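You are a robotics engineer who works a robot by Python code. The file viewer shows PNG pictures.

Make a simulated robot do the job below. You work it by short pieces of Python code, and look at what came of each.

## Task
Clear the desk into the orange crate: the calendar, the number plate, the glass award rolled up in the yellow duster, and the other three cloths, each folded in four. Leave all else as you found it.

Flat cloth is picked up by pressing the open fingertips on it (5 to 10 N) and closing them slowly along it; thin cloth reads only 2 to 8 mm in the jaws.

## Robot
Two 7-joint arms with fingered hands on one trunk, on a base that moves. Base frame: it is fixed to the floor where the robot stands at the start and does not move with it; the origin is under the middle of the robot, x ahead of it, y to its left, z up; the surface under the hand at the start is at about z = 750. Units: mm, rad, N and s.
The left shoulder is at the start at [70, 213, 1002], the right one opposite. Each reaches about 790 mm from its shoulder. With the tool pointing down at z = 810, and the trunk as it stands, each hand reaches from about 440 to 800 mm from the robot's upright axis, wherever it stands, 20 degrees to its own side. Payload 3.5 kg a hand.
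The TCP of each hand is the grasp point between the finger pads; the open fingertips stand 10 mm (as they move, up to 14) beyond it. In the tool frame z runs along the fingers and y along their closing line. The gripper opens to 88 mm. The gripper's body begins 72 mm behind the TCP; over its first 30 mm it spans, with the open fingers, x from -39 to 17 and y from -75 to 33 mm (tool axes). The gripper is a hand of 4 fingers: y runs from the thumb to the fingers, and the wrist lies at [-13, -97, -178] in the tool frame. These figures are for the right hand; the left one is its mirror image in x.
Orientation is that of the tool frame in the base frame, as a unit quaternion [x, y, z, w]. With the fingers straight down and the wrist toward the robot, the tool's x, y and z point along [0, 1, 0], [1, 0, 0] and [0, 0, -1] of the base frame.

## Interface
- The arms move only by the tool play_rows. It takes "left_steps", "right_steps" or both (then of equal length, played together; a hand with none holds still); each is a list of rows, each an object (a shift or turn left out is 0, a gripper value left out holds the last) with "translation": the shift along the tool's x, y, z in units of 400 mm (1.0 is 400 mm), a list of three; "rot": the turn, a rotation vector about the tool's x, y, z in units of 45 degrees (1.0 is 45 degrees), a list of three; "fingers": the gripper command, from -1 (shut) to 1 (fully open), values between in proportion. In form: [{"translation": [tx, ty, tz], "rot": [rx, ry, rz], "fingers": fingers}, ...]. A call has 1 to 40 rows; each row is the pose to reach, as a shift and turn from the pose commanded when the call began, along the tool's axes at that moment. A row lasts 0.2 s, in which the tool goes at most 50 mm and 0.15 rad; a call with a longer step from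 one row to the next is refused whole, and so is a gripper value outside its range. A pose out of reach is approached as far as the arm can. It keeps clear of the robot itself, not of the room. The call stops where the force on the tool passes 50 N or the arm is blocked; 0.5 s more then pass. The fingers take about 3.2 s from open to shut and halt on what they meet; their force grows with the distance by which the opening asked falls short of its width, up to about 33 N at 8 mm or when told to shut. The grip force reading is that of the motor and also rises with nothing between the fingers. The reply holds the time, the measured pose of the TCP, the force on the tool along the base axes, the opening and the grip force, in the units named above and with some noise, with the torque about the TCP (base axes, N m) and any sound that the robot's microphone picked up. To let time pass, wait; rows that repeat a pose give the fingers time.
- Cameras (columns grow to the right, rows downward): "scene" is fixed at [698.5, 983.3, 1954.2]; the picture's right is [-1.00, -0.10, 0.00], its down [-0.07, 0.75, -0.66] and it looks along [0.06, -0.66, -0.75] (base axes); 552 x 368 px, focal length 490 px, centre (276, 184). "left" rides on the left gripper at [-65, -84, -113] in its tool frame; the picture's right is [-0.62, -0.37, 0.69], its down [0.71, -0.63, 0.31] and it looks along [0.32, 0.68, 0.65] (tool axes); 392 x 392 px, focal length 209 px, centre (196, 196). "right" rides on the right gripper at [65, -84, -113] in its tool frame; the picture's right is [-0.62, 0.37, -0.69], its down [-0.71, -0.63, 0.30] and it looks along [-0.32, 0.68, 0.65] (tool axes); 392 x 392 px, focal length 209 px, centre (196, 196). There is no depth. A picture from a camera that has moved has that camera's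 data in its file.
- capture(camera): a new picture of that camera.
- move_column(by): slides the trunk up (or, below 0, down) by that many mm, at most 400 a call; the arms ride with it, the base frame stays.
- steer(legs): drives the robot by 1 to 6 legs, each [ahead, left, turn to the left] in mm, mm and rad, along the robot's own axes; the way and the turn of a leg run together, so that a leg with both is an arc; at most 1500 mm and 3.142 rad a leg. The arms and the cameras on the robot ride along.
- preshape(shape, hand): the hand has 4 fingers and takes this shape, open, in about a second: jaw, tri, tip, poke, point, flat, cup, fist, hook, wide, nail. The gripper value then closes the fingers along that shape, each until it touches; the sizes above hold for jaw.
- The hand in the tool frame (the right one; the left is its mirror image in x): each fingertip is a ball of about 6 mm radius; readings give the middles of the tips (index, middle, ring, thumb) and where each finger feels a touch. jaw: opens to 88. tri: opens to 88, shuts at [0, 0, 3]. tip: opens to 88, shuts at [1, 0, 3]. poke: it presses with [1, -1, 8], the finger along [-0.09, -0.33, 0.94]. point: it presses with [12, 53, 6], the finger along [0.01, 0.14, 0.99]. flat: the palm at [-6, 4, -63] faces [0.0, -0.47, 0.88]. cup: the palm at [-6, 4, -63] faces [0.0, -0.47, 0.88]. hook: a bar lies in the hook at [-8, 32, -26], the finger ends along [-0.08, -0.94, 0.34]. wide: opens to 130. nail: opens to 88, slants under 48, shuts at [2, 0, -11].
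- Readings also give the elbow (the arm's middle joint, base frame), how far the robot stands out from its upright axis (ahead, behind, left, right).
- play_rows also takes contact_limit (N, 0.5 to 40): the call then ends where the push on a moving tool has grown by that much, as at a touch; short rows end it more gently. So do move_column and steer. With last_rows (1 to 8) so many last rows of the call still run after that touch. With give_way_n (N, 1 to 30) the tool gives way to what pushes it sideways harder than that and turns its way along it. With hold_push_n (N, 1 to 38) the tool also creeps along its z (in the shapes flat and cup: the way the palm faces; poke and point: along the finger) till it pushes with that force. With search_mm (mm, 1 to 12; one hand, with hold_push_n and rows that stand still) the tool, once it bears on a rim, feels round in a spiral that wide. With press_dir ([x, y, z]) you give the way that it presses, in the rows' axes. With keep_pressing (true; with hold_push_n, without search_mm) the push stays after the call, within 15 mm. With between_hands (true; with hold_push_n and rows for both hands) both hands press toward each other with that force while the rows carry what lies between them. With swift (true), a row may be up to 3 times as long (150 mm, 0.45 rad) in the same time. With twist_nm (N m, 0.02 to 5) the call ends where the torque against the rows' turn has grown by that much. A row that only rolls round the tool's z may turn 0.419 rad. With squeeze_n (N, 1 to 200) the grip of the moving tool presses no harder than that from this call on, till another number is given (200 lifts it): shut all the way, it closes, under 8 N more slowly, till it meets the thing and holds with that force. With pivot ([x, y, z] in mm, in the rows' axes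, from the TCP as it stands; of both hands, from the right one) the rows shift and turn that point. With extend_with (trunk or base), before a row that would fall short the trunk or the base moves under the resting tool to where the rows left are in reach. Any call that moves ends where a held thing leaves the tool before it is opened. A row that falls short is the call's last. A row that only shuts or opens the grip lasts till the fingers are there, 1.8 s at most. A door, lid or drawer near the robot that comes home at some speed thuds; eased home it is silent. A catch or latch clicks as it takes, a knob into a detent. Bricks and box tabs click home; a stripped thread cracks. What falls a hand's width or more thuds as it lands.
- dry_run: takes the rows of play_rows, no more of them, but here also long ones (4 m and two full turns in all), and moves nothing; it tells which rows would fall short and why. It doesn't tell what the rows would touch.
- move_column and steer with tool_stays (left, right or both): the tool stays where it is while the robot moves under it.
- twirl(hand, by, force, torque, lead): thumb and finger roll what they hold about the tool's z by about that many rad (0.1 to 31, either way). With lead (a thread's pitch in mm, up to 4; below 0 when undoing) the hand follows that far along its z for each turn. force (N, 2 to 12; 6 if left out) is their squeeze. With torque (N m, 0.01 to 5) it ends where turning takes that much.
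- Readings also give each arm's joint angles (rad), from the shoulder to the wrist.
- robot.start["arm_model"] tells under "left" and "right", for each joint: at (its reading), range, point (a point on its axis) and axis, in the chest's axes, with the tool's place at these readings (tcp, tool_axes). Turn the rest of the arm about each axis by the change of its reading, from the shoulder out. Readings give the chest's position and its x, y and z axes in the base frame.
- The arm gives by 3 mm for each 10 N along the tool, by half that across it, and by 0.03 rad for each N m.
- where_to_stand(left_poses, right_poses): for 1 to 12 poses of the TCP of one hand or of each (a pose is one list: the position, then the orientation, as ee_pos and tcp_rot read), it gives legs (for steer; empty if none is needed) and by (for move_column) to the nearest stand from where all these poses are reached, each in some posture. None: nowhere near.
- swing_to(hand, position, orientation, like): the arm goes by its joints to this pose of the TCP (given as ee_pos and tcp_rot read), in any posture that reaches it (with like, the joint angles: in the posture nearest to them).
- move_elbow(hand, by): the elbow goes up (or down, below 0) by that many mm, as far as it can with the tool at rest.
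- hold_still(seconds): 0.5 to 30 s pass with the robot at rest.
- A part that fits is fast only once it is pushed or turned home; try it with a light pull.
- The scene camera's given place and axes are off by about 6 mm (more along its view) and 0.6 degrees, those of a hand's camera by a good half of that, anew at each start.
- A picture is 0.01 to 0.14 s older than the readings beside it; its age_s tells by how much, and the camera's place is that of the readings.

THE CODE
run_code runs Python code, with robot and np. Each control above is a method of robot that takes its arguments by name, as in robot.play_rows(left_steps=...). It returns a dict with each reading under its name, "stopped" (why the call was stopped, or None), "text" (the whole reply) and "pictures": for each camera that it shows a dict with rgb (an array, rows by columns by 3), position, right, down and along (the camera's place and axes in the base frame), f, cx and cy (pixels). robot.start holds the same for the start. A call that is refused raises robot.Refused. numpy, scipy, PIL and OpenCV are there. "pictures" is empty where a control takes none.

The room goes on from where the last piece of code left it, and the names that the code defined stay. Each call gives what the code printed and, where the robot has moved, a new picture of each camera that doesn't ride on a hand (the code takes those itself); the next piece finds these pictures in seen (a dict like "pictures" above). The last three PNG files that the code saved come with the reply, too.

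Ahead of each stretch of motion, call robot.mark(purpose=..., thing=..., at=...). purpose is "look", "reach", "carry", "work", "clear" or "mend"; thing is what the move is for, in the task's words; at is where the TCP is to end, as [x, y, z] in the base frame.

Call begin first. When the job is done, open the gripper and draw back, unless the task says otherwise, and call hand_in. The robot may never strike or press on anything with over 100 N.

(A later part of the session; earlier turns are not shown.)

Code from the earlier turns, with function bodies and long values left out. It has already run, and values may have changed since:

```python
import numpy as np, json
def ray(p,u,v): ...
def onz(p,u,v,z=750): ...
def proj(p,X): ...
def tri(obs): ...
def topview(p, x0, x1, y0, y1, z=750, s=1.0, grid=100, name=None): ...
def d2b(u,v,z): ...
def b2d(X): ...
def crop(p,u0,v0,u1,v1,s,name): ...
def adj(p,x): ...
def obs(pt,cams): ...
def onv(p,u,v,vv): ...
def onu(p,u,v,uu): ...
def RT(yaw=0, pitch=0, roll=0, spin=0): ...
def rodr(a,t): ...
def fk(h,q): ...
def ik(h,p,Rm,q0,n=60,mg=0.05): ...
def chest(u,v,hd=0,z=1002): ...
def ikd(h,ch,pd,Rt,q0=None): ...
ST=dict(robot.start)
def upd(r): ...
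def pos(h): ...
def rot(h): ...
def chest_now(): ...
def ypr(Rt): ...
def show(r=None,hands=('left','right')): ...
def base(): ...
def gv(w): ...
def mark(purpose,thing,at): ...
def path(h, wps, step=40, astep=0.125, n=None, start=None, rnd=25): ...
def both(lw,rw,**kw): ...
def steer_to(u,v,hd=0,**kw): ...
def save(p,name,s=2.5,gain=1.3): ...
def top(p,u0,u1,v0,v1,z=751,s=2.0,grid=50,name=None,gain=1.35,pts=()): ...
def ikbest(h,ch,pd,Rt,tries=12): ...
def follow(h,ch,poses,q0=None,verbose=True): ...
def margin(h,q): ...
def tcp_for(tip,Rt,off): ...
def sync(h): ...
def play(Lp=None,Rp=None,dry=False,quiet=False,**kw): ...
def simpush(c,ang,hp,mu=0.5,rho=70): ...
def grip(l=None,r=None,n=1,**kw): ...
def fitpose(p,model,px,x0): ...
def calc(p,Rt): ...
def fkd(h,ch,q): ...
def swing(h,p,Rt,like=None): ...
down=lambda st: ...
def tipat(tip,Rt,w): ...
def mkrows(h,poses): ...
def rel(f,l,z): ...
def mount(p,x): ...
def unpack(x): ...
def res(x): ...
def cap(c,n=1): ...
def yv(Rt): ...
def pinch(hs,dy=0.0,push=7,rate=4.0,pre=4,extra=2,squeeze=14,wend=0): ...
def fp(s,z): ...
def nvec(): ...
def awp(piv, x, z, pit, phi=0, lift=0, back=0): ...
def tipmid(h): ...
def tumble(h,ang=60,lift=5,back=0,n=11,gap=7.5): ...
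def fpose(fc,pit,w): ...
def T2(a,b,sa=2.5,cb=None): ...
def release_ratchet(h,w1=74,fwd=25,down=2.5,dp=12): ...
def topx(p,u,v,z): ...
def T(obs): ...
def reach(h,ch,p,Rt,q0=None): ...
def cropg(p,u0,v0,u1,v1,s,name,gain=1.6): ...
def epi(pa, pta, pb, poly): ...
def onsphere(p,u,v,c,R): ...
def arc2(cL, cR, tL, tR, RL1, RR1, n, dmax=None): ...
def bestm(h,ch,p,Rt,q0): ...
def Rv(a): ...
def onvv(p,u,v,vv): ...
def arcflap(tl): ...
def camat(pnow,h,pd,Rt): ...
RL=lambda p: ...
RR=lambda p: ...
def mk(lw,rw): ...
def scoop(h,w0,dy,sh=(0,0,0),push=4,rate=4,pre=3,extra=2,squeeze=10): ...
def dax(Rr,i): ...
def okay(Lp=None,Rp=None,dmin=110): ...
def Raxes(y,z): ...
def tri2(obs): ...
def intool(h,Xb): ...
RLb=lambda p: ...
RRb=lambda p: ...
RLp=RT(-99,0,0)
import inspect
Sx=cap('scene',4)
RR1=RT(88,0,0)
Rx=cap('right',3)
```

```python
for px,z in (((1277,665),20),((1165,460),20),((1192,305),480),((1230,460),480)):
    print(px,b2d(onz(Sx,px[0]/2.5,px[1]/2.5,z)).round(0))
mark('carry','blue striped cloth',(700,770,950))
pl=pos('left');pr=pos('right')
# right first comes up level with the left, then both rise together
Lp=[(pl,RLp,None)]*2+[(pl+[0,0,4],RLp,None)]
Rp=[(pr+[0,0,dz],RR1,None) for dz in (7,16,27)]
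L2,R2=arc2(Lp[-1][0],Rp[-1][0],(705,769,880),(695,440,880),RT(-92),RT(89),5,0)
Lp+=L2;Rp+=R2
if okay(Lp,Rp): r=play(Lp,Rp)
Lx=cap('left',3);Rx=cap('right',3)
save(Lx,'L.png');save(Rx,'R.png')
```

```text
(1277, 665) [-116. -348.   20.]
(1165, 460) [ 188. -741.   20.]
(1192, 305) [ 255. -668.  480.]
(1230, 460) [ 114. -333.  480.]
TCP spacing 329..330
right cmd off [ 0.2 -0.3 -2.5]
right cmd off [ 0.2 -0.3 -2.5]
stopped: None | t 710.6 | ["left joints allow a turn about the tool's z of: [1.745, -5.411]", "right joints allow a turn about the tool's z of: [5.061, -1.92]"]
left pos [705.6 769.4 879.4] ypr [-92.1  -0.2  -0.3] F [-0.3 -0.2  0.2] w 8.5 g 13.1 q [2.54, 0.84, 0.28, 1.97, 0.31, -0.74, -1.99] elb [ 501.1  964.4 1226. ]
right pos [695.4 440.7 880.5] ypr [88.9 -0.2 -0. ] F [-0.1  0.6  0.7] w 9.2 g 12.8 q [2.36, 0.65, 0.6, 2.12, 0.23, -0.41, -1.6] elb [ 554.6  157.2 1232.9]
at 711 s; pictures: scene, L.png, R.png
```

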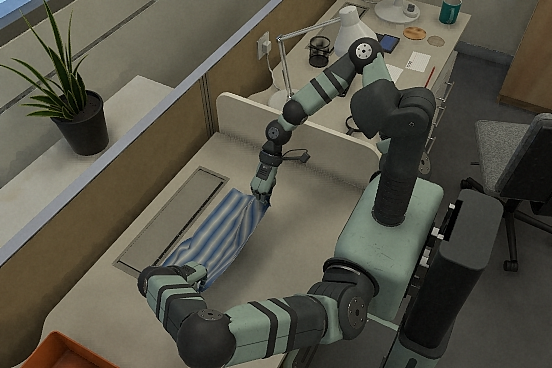

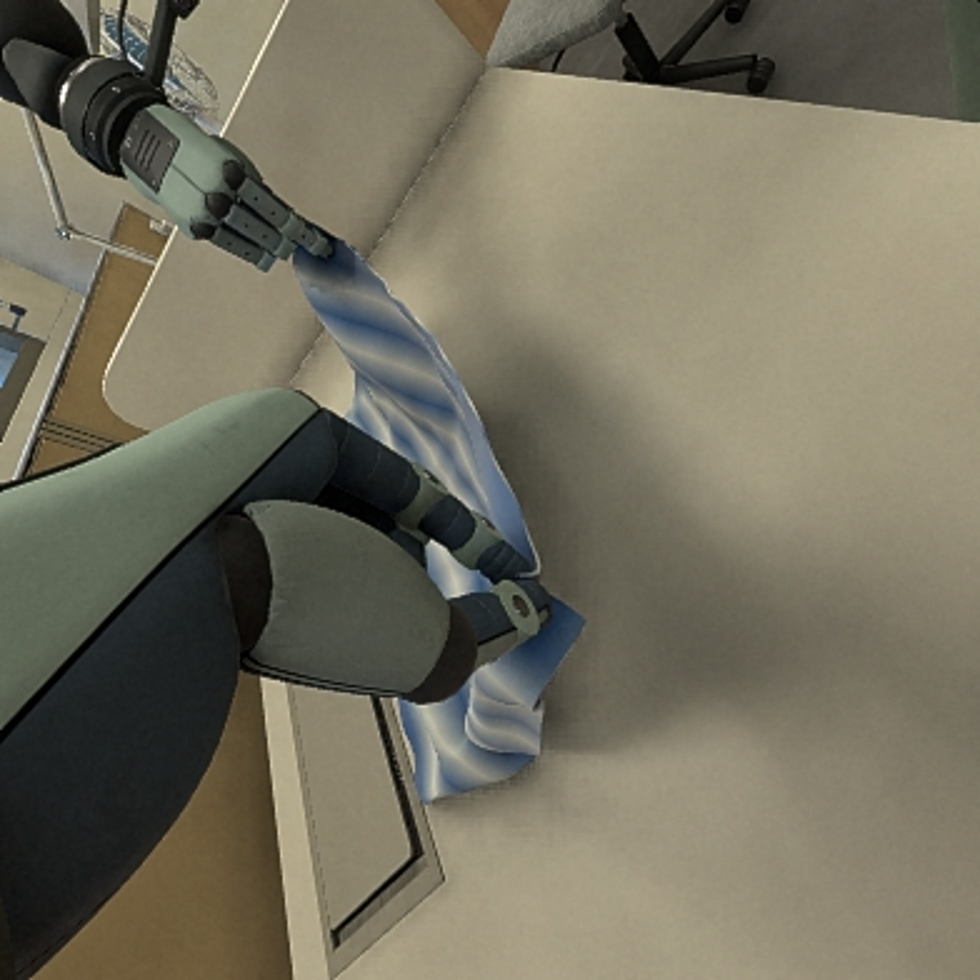

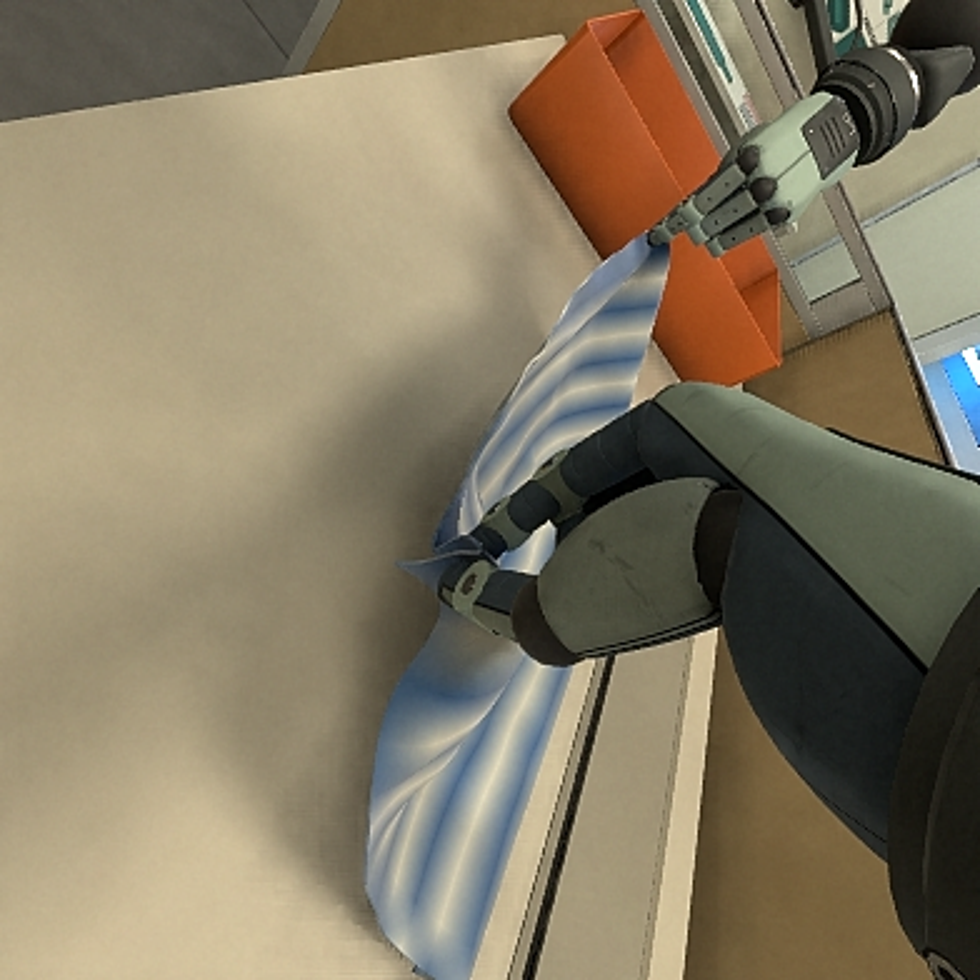

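```python
mark('carry','blue striped cloth',(395,772,930))
Lp,Rp=arc2(pos('left'),pos('right'),(690,772.5,930),(690,437.5,930),RT(-90),RT(90),4,0)
if okay(Lp,Rp):
    r=play(Lp,Rp)
    if not r['stopped'] and abs(r['left_force'][1])<2.5:
        steer_to(5,545,0)
Lx=cap('left',3);Rx=cap('right',3);Sx=cap('scene',3)
save(Lx,'L.png');save(Rx,'R.png');save(Sx,'S.png')
```

```text
TCP spacing 330..335
dry 4 every row is in reach
stopped: None | t 712.0 | ["left joints allow a turn about the tool's z of: [1.745, -1.396]", "right joints allow a turn about the tool's z of: [3.142, -1.92]"]
left pos [689.9 772.3 930.5] ypr [-90.    0.2   0.2] F [ 0.1 -0.7  0. ] w 8.5 g 13.3 q [2.75, 0.9, 0.26, 2.03, 0.41, -0.81, -1.93] elb [ 461.5  975.7 1238.9]
right pos [688.8 437.3 929.7] ypr [89.9  0.3  0.2] F [-0.   1.3  0.6] w 9.2 g 13.2 q [2.49, 0.7, 0.65, 2.13, 0.3, -0.55, -1.55] elb [ 527.7  146.6 1248.8]
stopped: None | t 714.6 | []
left pos [396.7 779.8 930.1] ypr [-90.2   0.2   0.2] F [-0.1 -0.6 -0.3] w 8.5 g 13.0 q [2.75, 0.9, 0.26, 2.04, 0.41, -0.81, -1.93] elb [ 168.8  984.2 1238.9]
right pos [395.1 444.7 929.7] ypr [89.8  0.3  0.2] F [0.3 1.2 0.8] w 9.2 g 13.2 q [2.49, 0.7, 0.65, 2.13, 0.29, -0.55, -1.55] elb [ 233.2  154.4 1248.9]
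chest [   4.4  545.4 1074.7] hd -0.1 [213.1, 498.9, -0.403] [-638.0, 202.0]
at 715 s; pictures: scene, L.png, R.png, S.png
```

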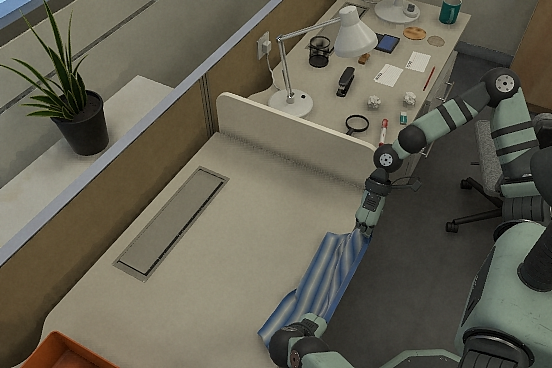

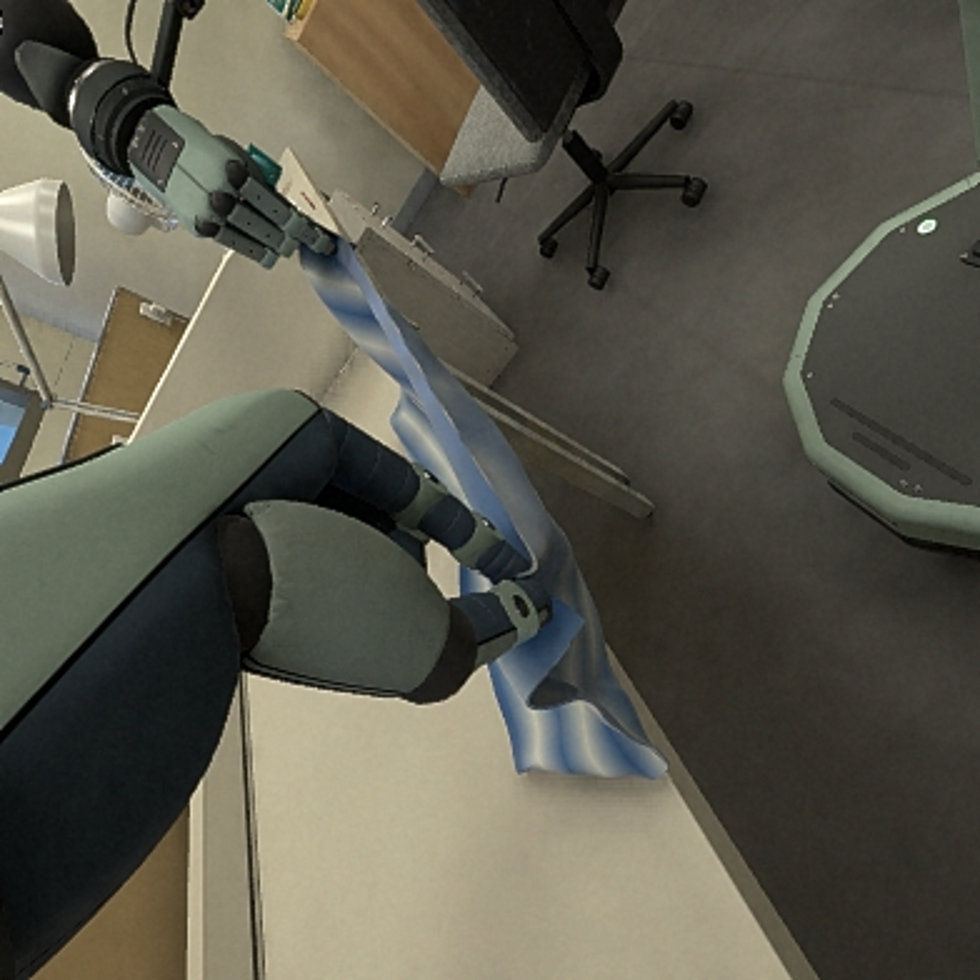

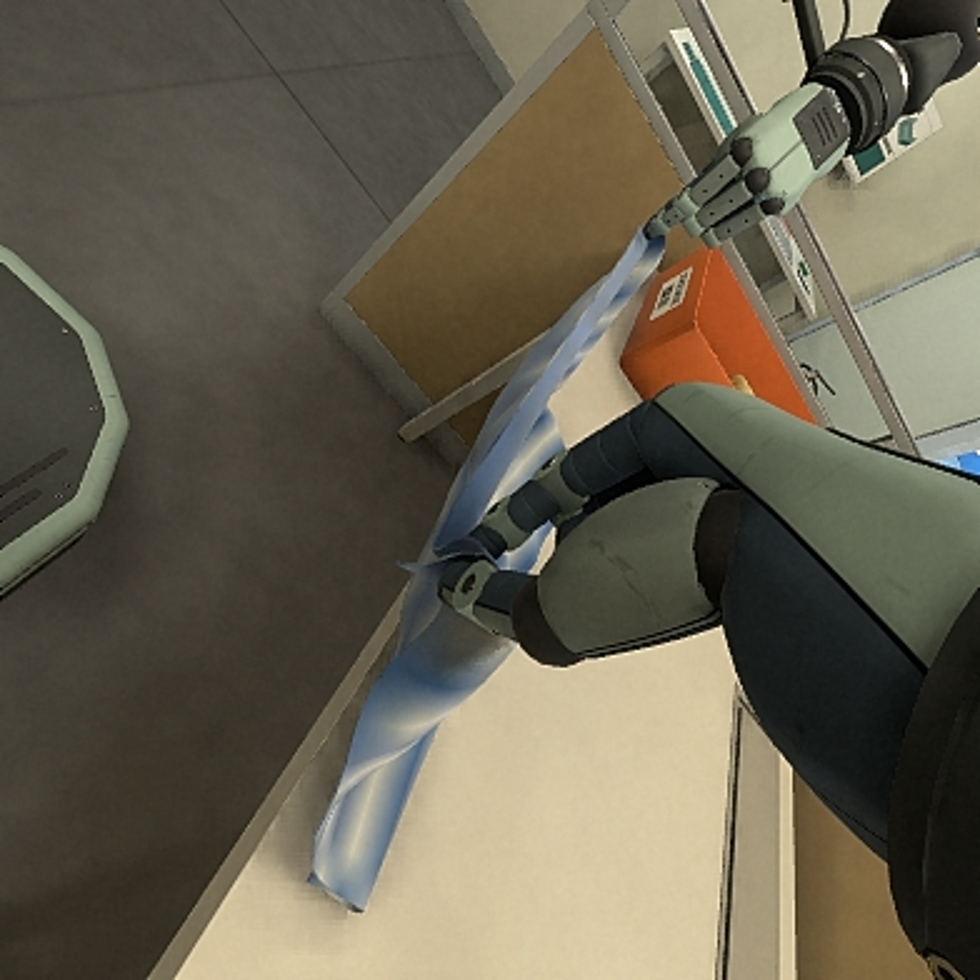

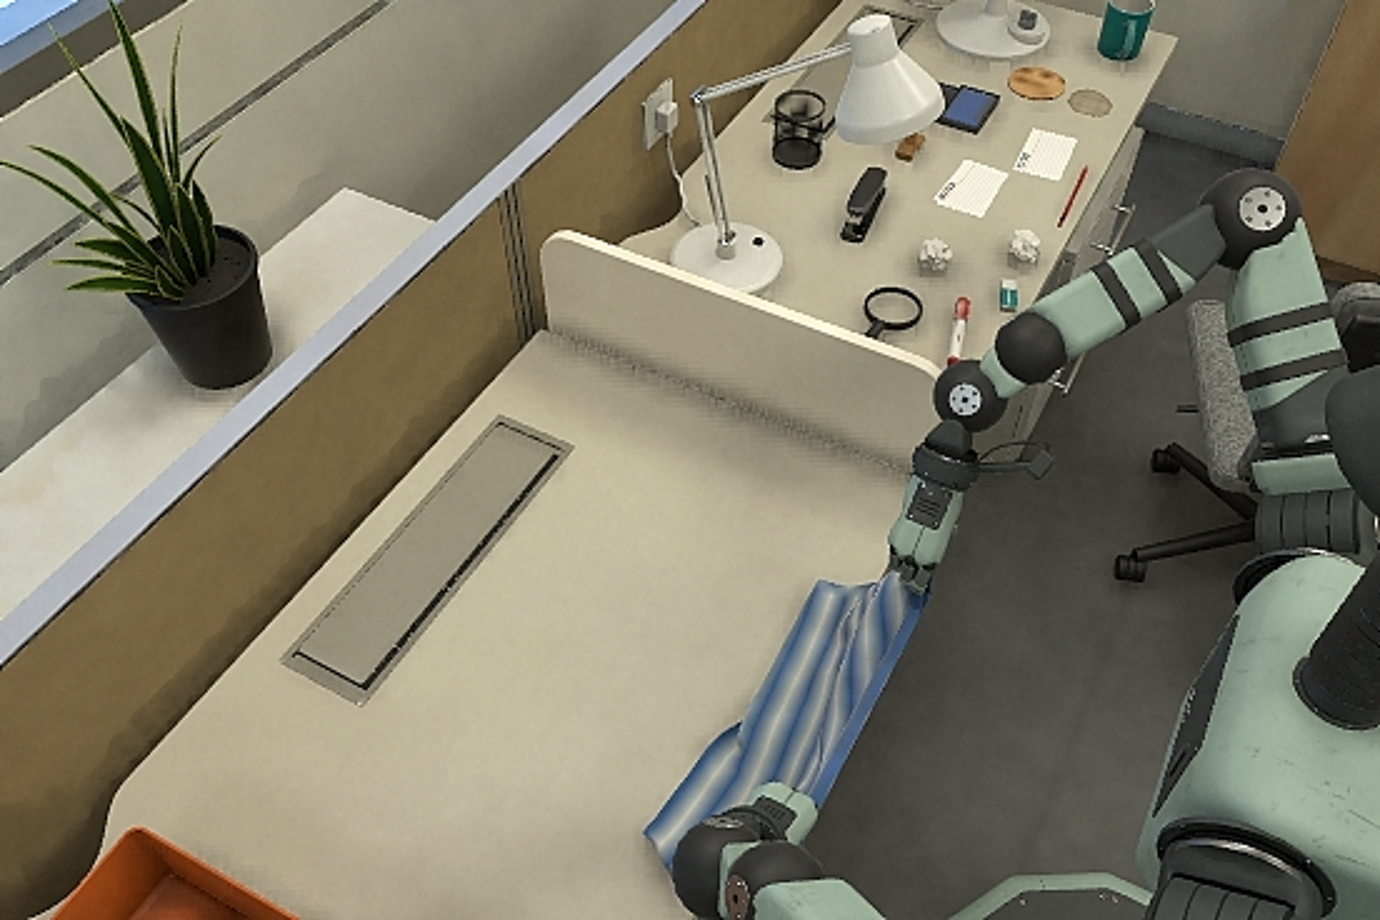

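```python
mark('carry','blue striped cloth',(396,780,1080))
r=upd(robot.move_column(by=150));show(r)
Lx=cap('left',3);Rx=cap('right',3);Sx=cap('scene',3)
save(Lx,'L.png');save(Rx,'R.png');save(Sx,'S.png')
```

```text
stopped: None | t 717.1 | []
left pos [ 397.4  779.6 1079.7] ypr [-90.2   0.2   0.2] F [-0.3 -1.1 -0.2] w 8.5 g 13.7 q [2.75, 0.9, 0.26, 2.04, 0.41, -0.81, -1.93] elb [ 169.7  984.6 1388.1]
right pos [ 395.7  444.4 1079.2] ypr [89.8  0.3  0.2] F [0.  1.2 0.6] w 9.1 g 13.0 q [2.49, 0.7, 0.65, 2.13, 0.29, -0.55, -1.55] elb [ 232.9  155.4 1399. ]
at 717 s; pictures: scene, L.png, R.png, S.png
```

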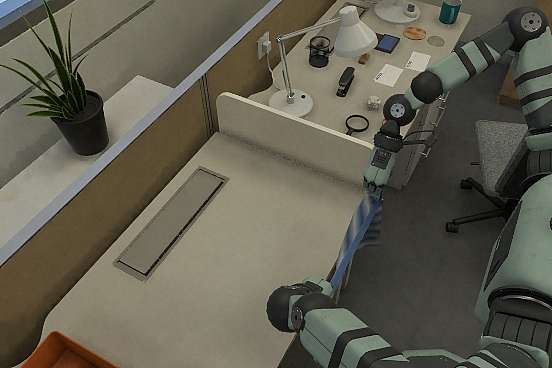

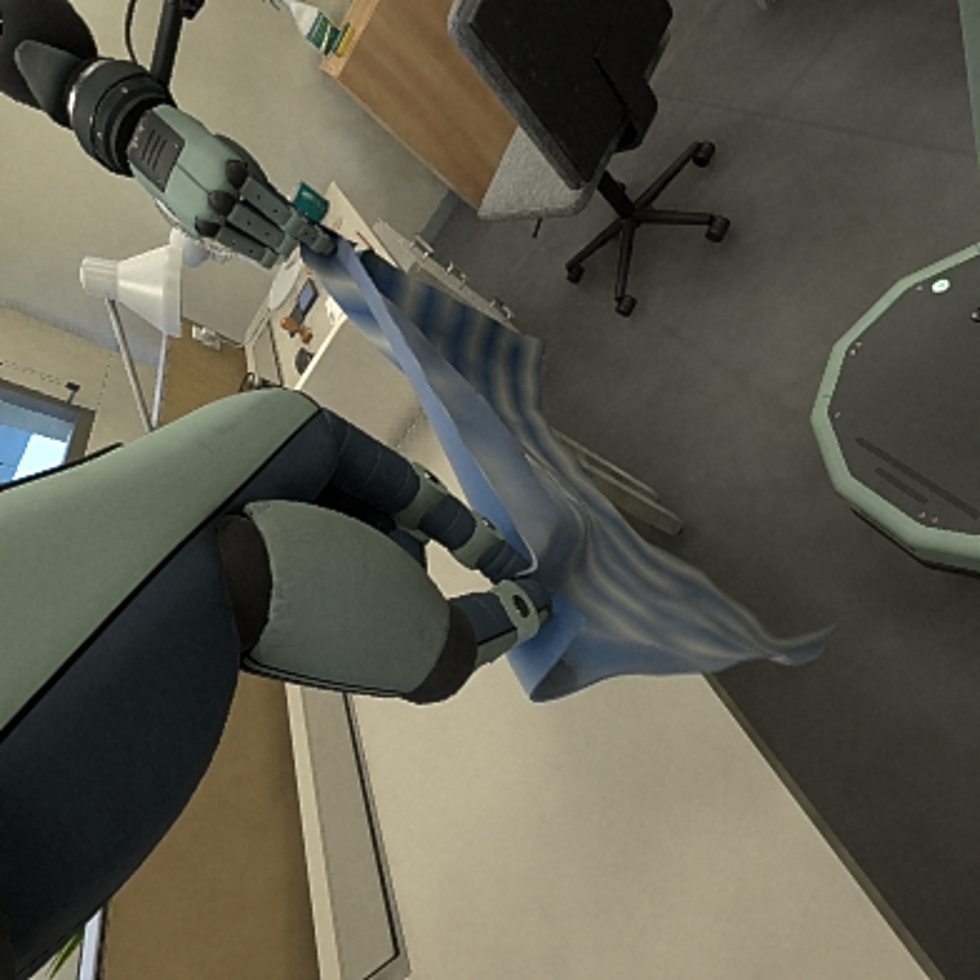

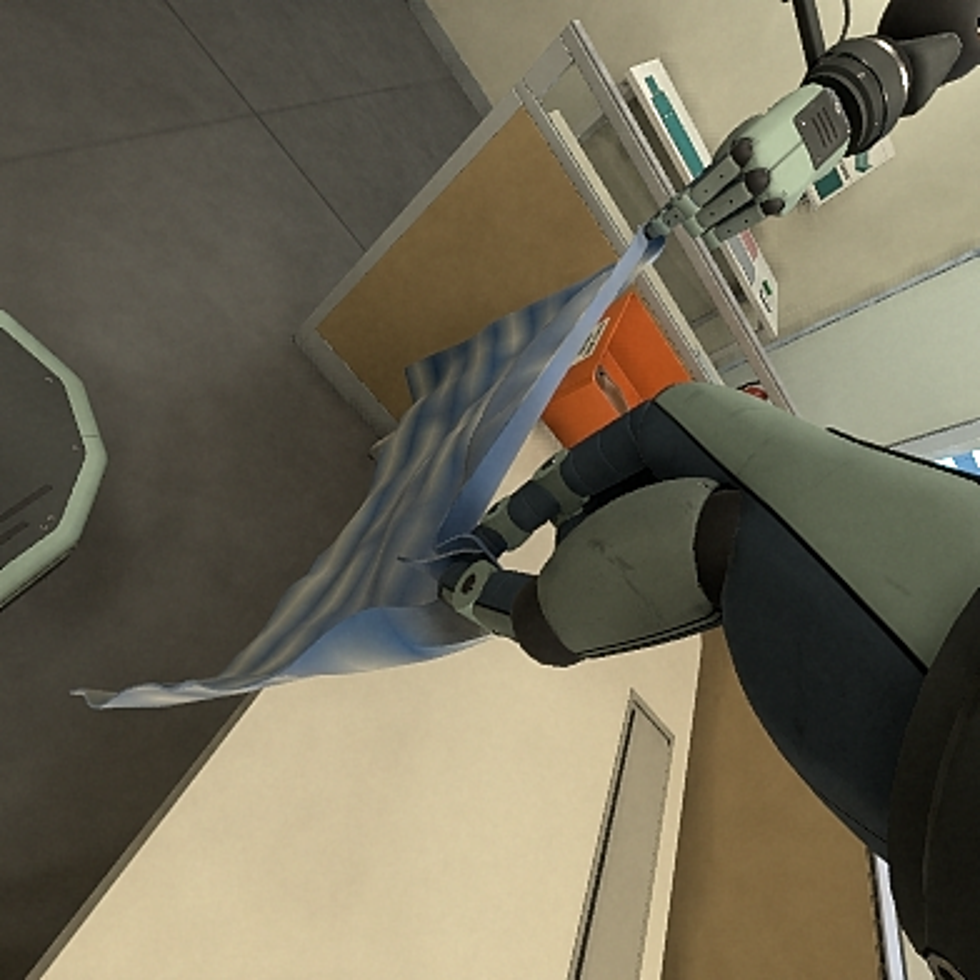

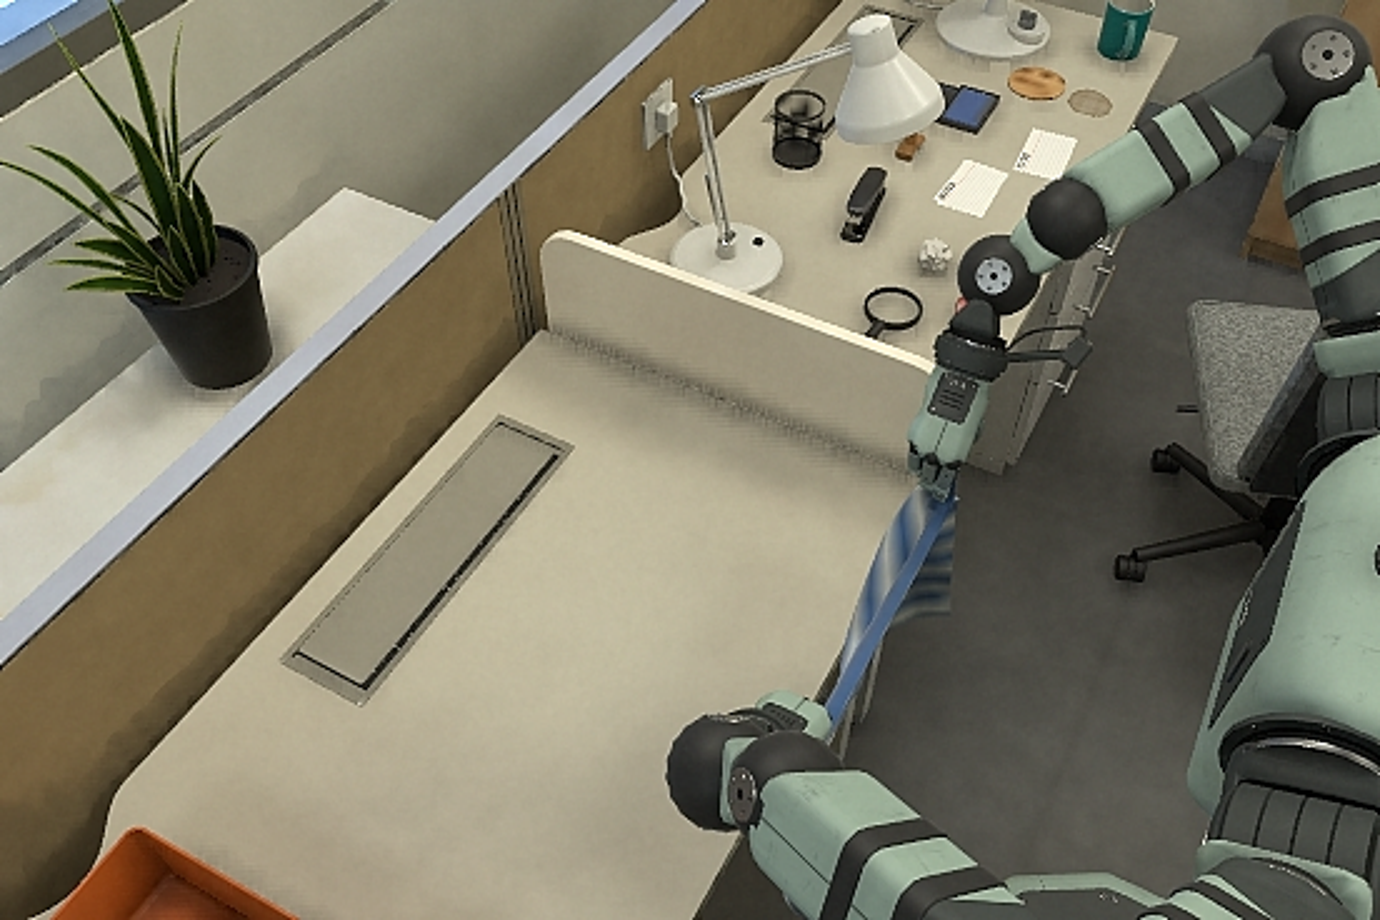

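```python
a=T([(Lx,545/2.5,342/2.5),(Rx,70/2.5,692/2.5),(Sx,950/2.5,611/2.5)]);print(a)
b=T([(Lx,835/2.5,626/2.5),(Rx,405/2.5,369/2.5)]);print(b)
```

```text
[361.4 397.1 832.5] [[-1.7, 0.5], [0.8, 1.6], [1.6, 2.0]]
[361.4 397.1 832.5]
[362.  773.9 817.8] [[-0.3, 0.2], [-0.2, -0.2]]
[362.  773.9 817.8]
at 717 s; pictures: none, as the robot has not moved
```

```python
mark('work','blue striped cloth',(690,780,820))
r=upd(robot.move_column(by=-150));show(r)
vL,vR=779.3,444.7
wp=[(400,900),(412,872),(435,848),(465,830),(500,818),(535,813),(565,812),(590,812)]
Lp=[(np.array([u,vL,z]),RT(-90),None) for u,z in wp]
Rp=[(np.array([u,vR,z+2]),RT(90),None) for u,z in wp]
if okay(Lp,Rp):
    r=play(Lp,Rp)
Lx=cap('left',3);Rx=cap('right',3);Sx=cap('scene',3)
save(Lx,'L.png');save(Rx,'R.png');save(Sx,'S.png')
```

```text
stopped: None | t 719.6 | []
left pos [395.7 779.6 930.9] ypr [-90.2   0.2   0.2] F [-0.1 -0.7 -0.1] w 8.5 g 13.0 q [2.76, 0.9, 0.26, 2.04, 0.41, -0.81, -1.93] elb [ 168.8  984.2 1239. ]
right pos [394.6 444.8 931.1] ypr [89.9  0.3  0.1] F [0.1 1.1 0.5] w 9.1 g 13.0 q [2.49, 0.7, 0.65, 2.13, 0.3, -0.55, -1.55] elb [ 233.3  154.4 1248.8]
TCP spacing 335..335
dry 8 every row is in reach
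stopped: None | t 722.3 | ["left joints allow a turn about the tool's z of: [0.524, -3.142]", "right joints allow a turn about the tool's z of: [2.793, -0.524]"]
left pos [590.9 779.1 811.8] ypr [-90.1   0.1   0. ] F [-0.1 -0.5  0. ] w 8.5 g 13.7 q [1.84, 0.5, 0.54, 0.98, 0.05, -1.09, -1.88] elb [ 334.7  885.3 1123.1]
right pos [590.2 444.2 812.8] ypr [89.8  0.2  0.2] F [-0.   0.5  0.6] w 9.1 g 13.3 q [1.85, 0.31, 0.64, 1.09, 0.07, -0.88, -1.7] elb [ 352.5  259.5 1131.8]
at 722 s; pictures: scene, L.png, R.png, S.png
```

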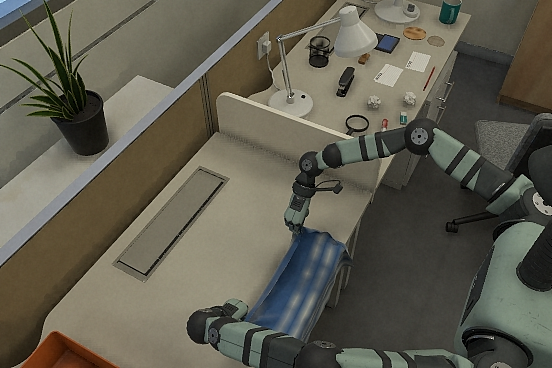

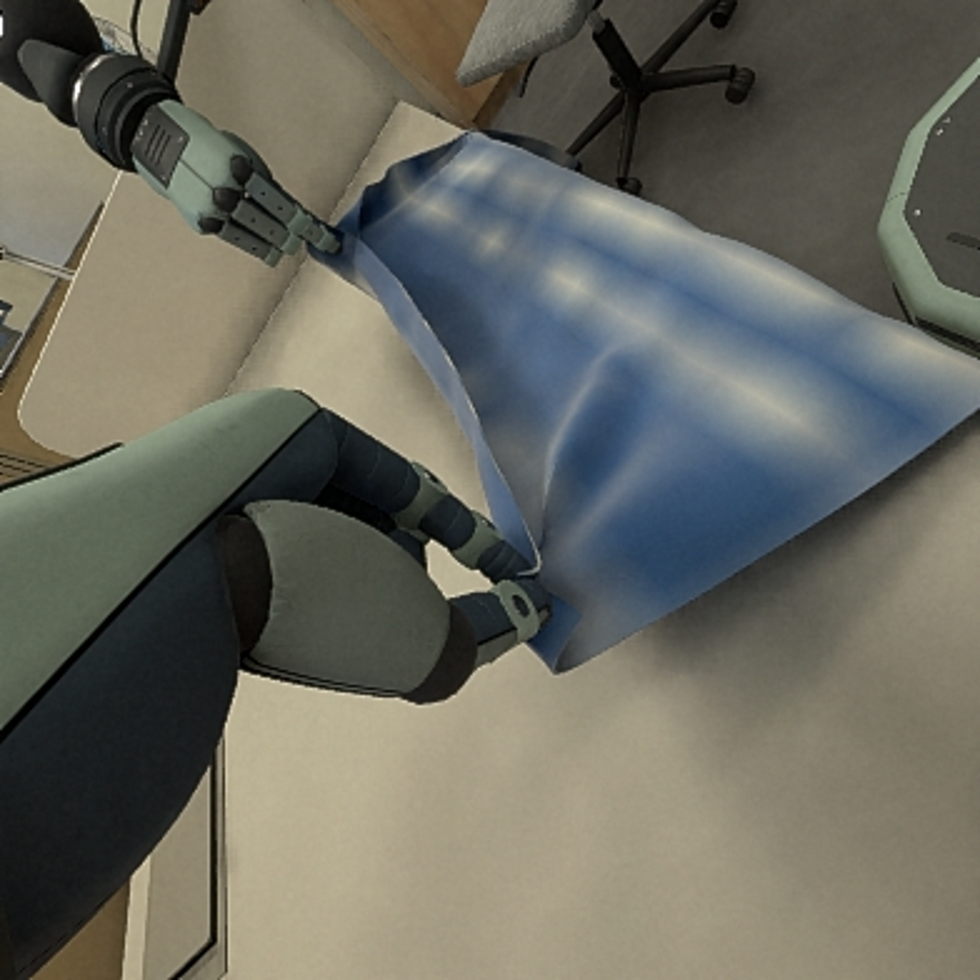

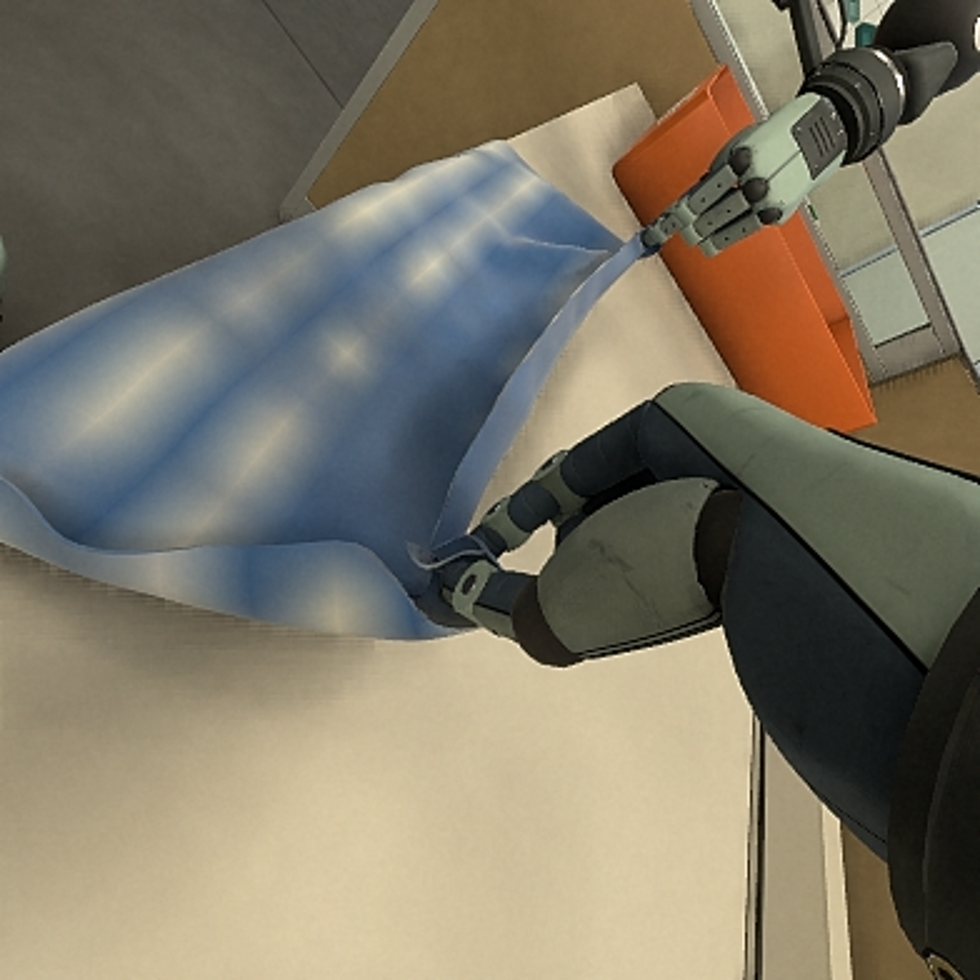

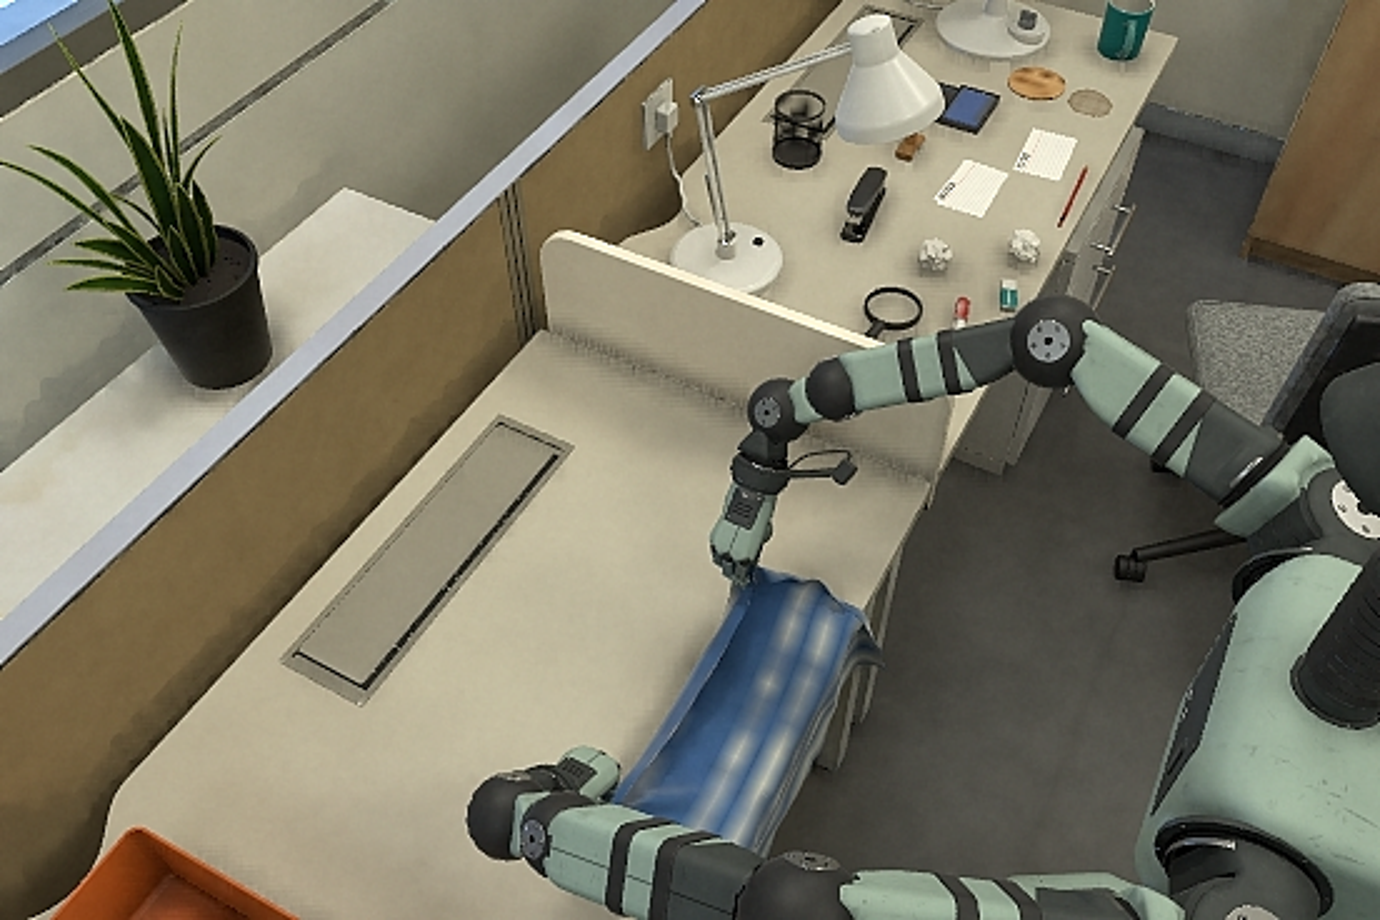

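```python
mark('work','blue striped cloth',(735,780,812))
steer_to(150,545,0)
Lx=cap('left',3);Rx=cap('right',3);Sx=cap('scene',3)
save(Lx,'L.png');save(Rx,'R.png');top(Sx,420,820,320,900,z=751,s=2,grid=50,name='tS.png')
```

```text
stopped: None | t 724.6 | []
left pos [738.6 778.  811.7] ypr [-90.2   0.1   0. ] F [ 0.1 -0.2  0.2] w 8.5 g 13.1 q [1.84, 0.5, 0.54, 0.98, 0.05, -1.09, -1.88] elb [ 482.7  885.  1123.1]
right pos [736.9 443.3 812.9] ypr [89.7  0.2  0.2] F [0.  0.4 0.6] w 9.1 g 12.7 q [1.85, 0.31, 0.64, 1.09, 0.07, -0.88, -1.7] elb [ 499.6  258.9 1132. ]
chest [ 153.2  545.1 1074.8] hd -0.2 [345.4, 440.7, -0.408] [-638.0, 202.0]
at 725 s; pictures: scene, L.png, R.png, tS.png
```

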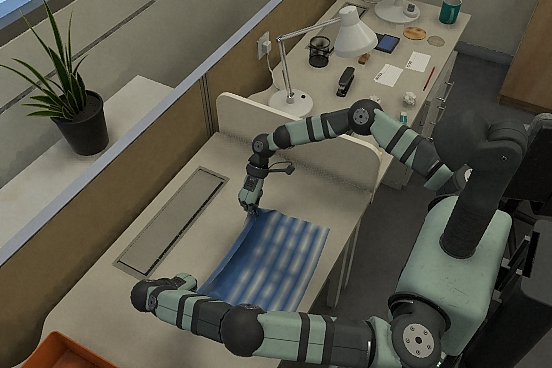

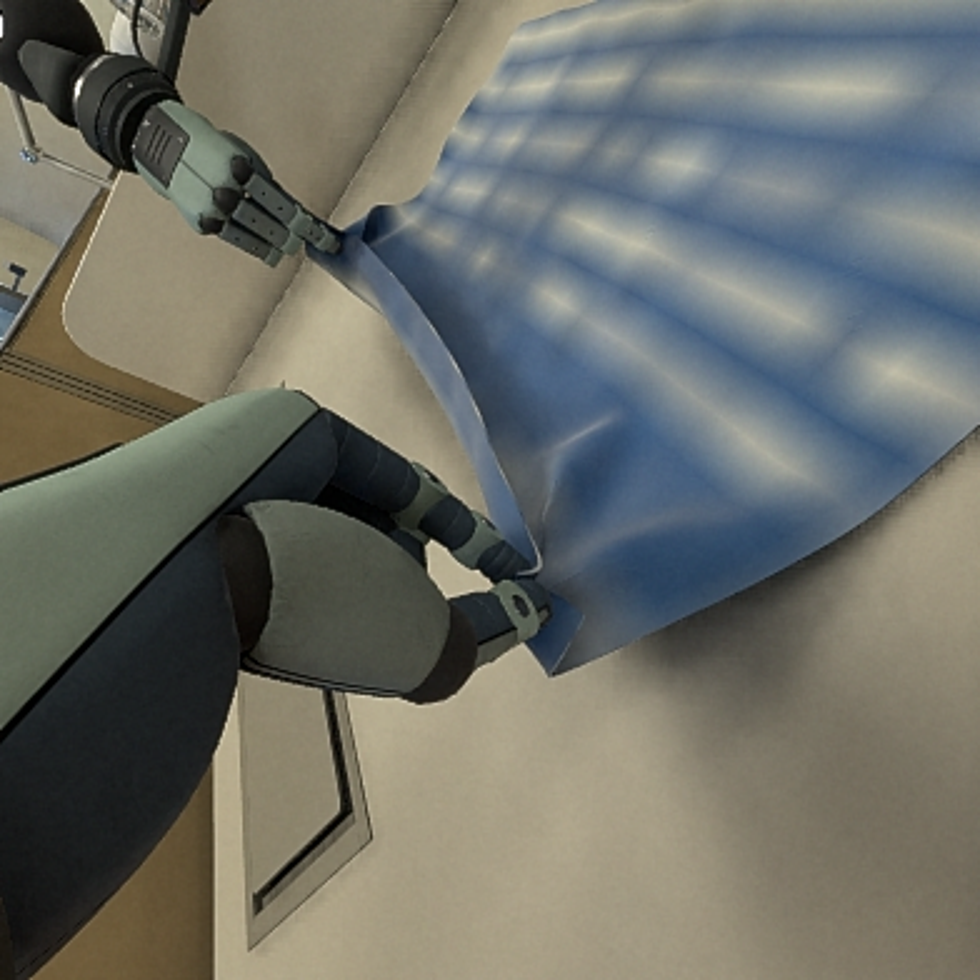

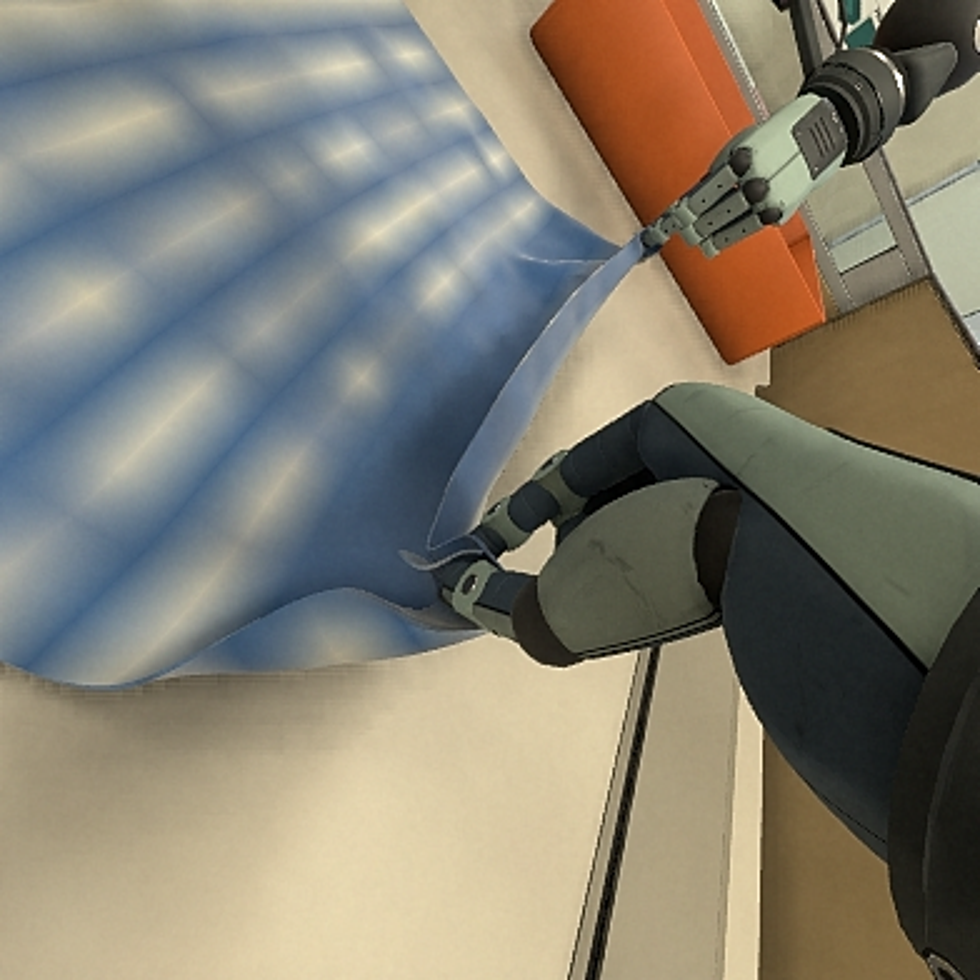

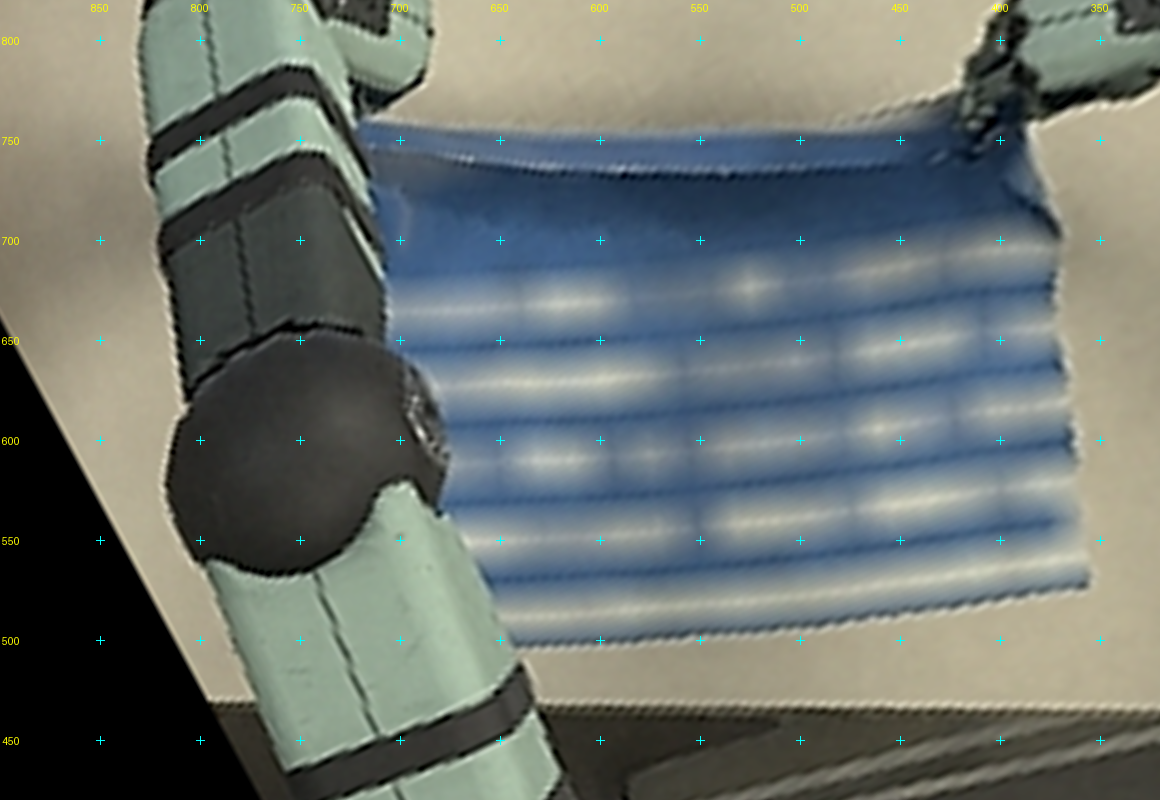

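```python
mark('work','blue striped cloth',(555,752,822))
wp=[(722,832,2,0),(698,850,5,0.15),(668,862,8,0.3),(636,864,10,0.45),(605,857,12,0.6),(578,842,14,0.75),(556,822,15,0.85)]
Lp=[];Rp=[]
for u,z,tl,f in wp:
    Lp.append((np.array([u,778-30*f,z]),Rv(tl)*RT(-90-4*f),None))
    Rp.append((np.array([u+24*f,443.3-30*f+0.8*f,z+2]),Rv(tl)*RT(90+4*f),None))
# the held edge turns the same way for both hands
Lp=[(p,Rv(w[2])*RT(-90+4*w[3]),None) for (p,_,_),w in zip(Lp,wp)]
if okay(Lp,Rp):
    r=play(Lp,Rp)
Lx=cap('left',3);Rx=cap('right',3);Sx=cap('scene',3)
save(Lx,'L.png');save(Rx,'R.png');top(Sx,420,820,320,900,z=751,s=2,grid=50,name='tS.png')
```

```text
TCP spacing 335..335
dry 7 every row is in reach
stopped: None | t 727.1 | ["left joints allow a turn about the tool's z of: [1.745, -1.047]", "right joints allow a turn about the tool's z of: [1.047, -1.745]"]
left pos [555.8 751.6 822.2] ypr [-86.8   1.   15.1] F [-0.2 -0.4  0.4] w 8.5 g 13.1 q [2.48, 0.95, 0.19, 2.2, 0.14, -0.22, -2.12] elb [ 350.8  993.1 1196.1]
right pos [575.9 419.2 824.3] ypr [ 93.4  -1.  -15. ] F [0.1 0.7 0.7] w 9.1 g 12.9 q [2.28, 0.66, 0.43, 2.13, 0.08, -0.17, -1.96] elb [ 416.3  158.2 1211.1]
at 727 s; pictures: scene, L.png, R.png, tS.png
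```

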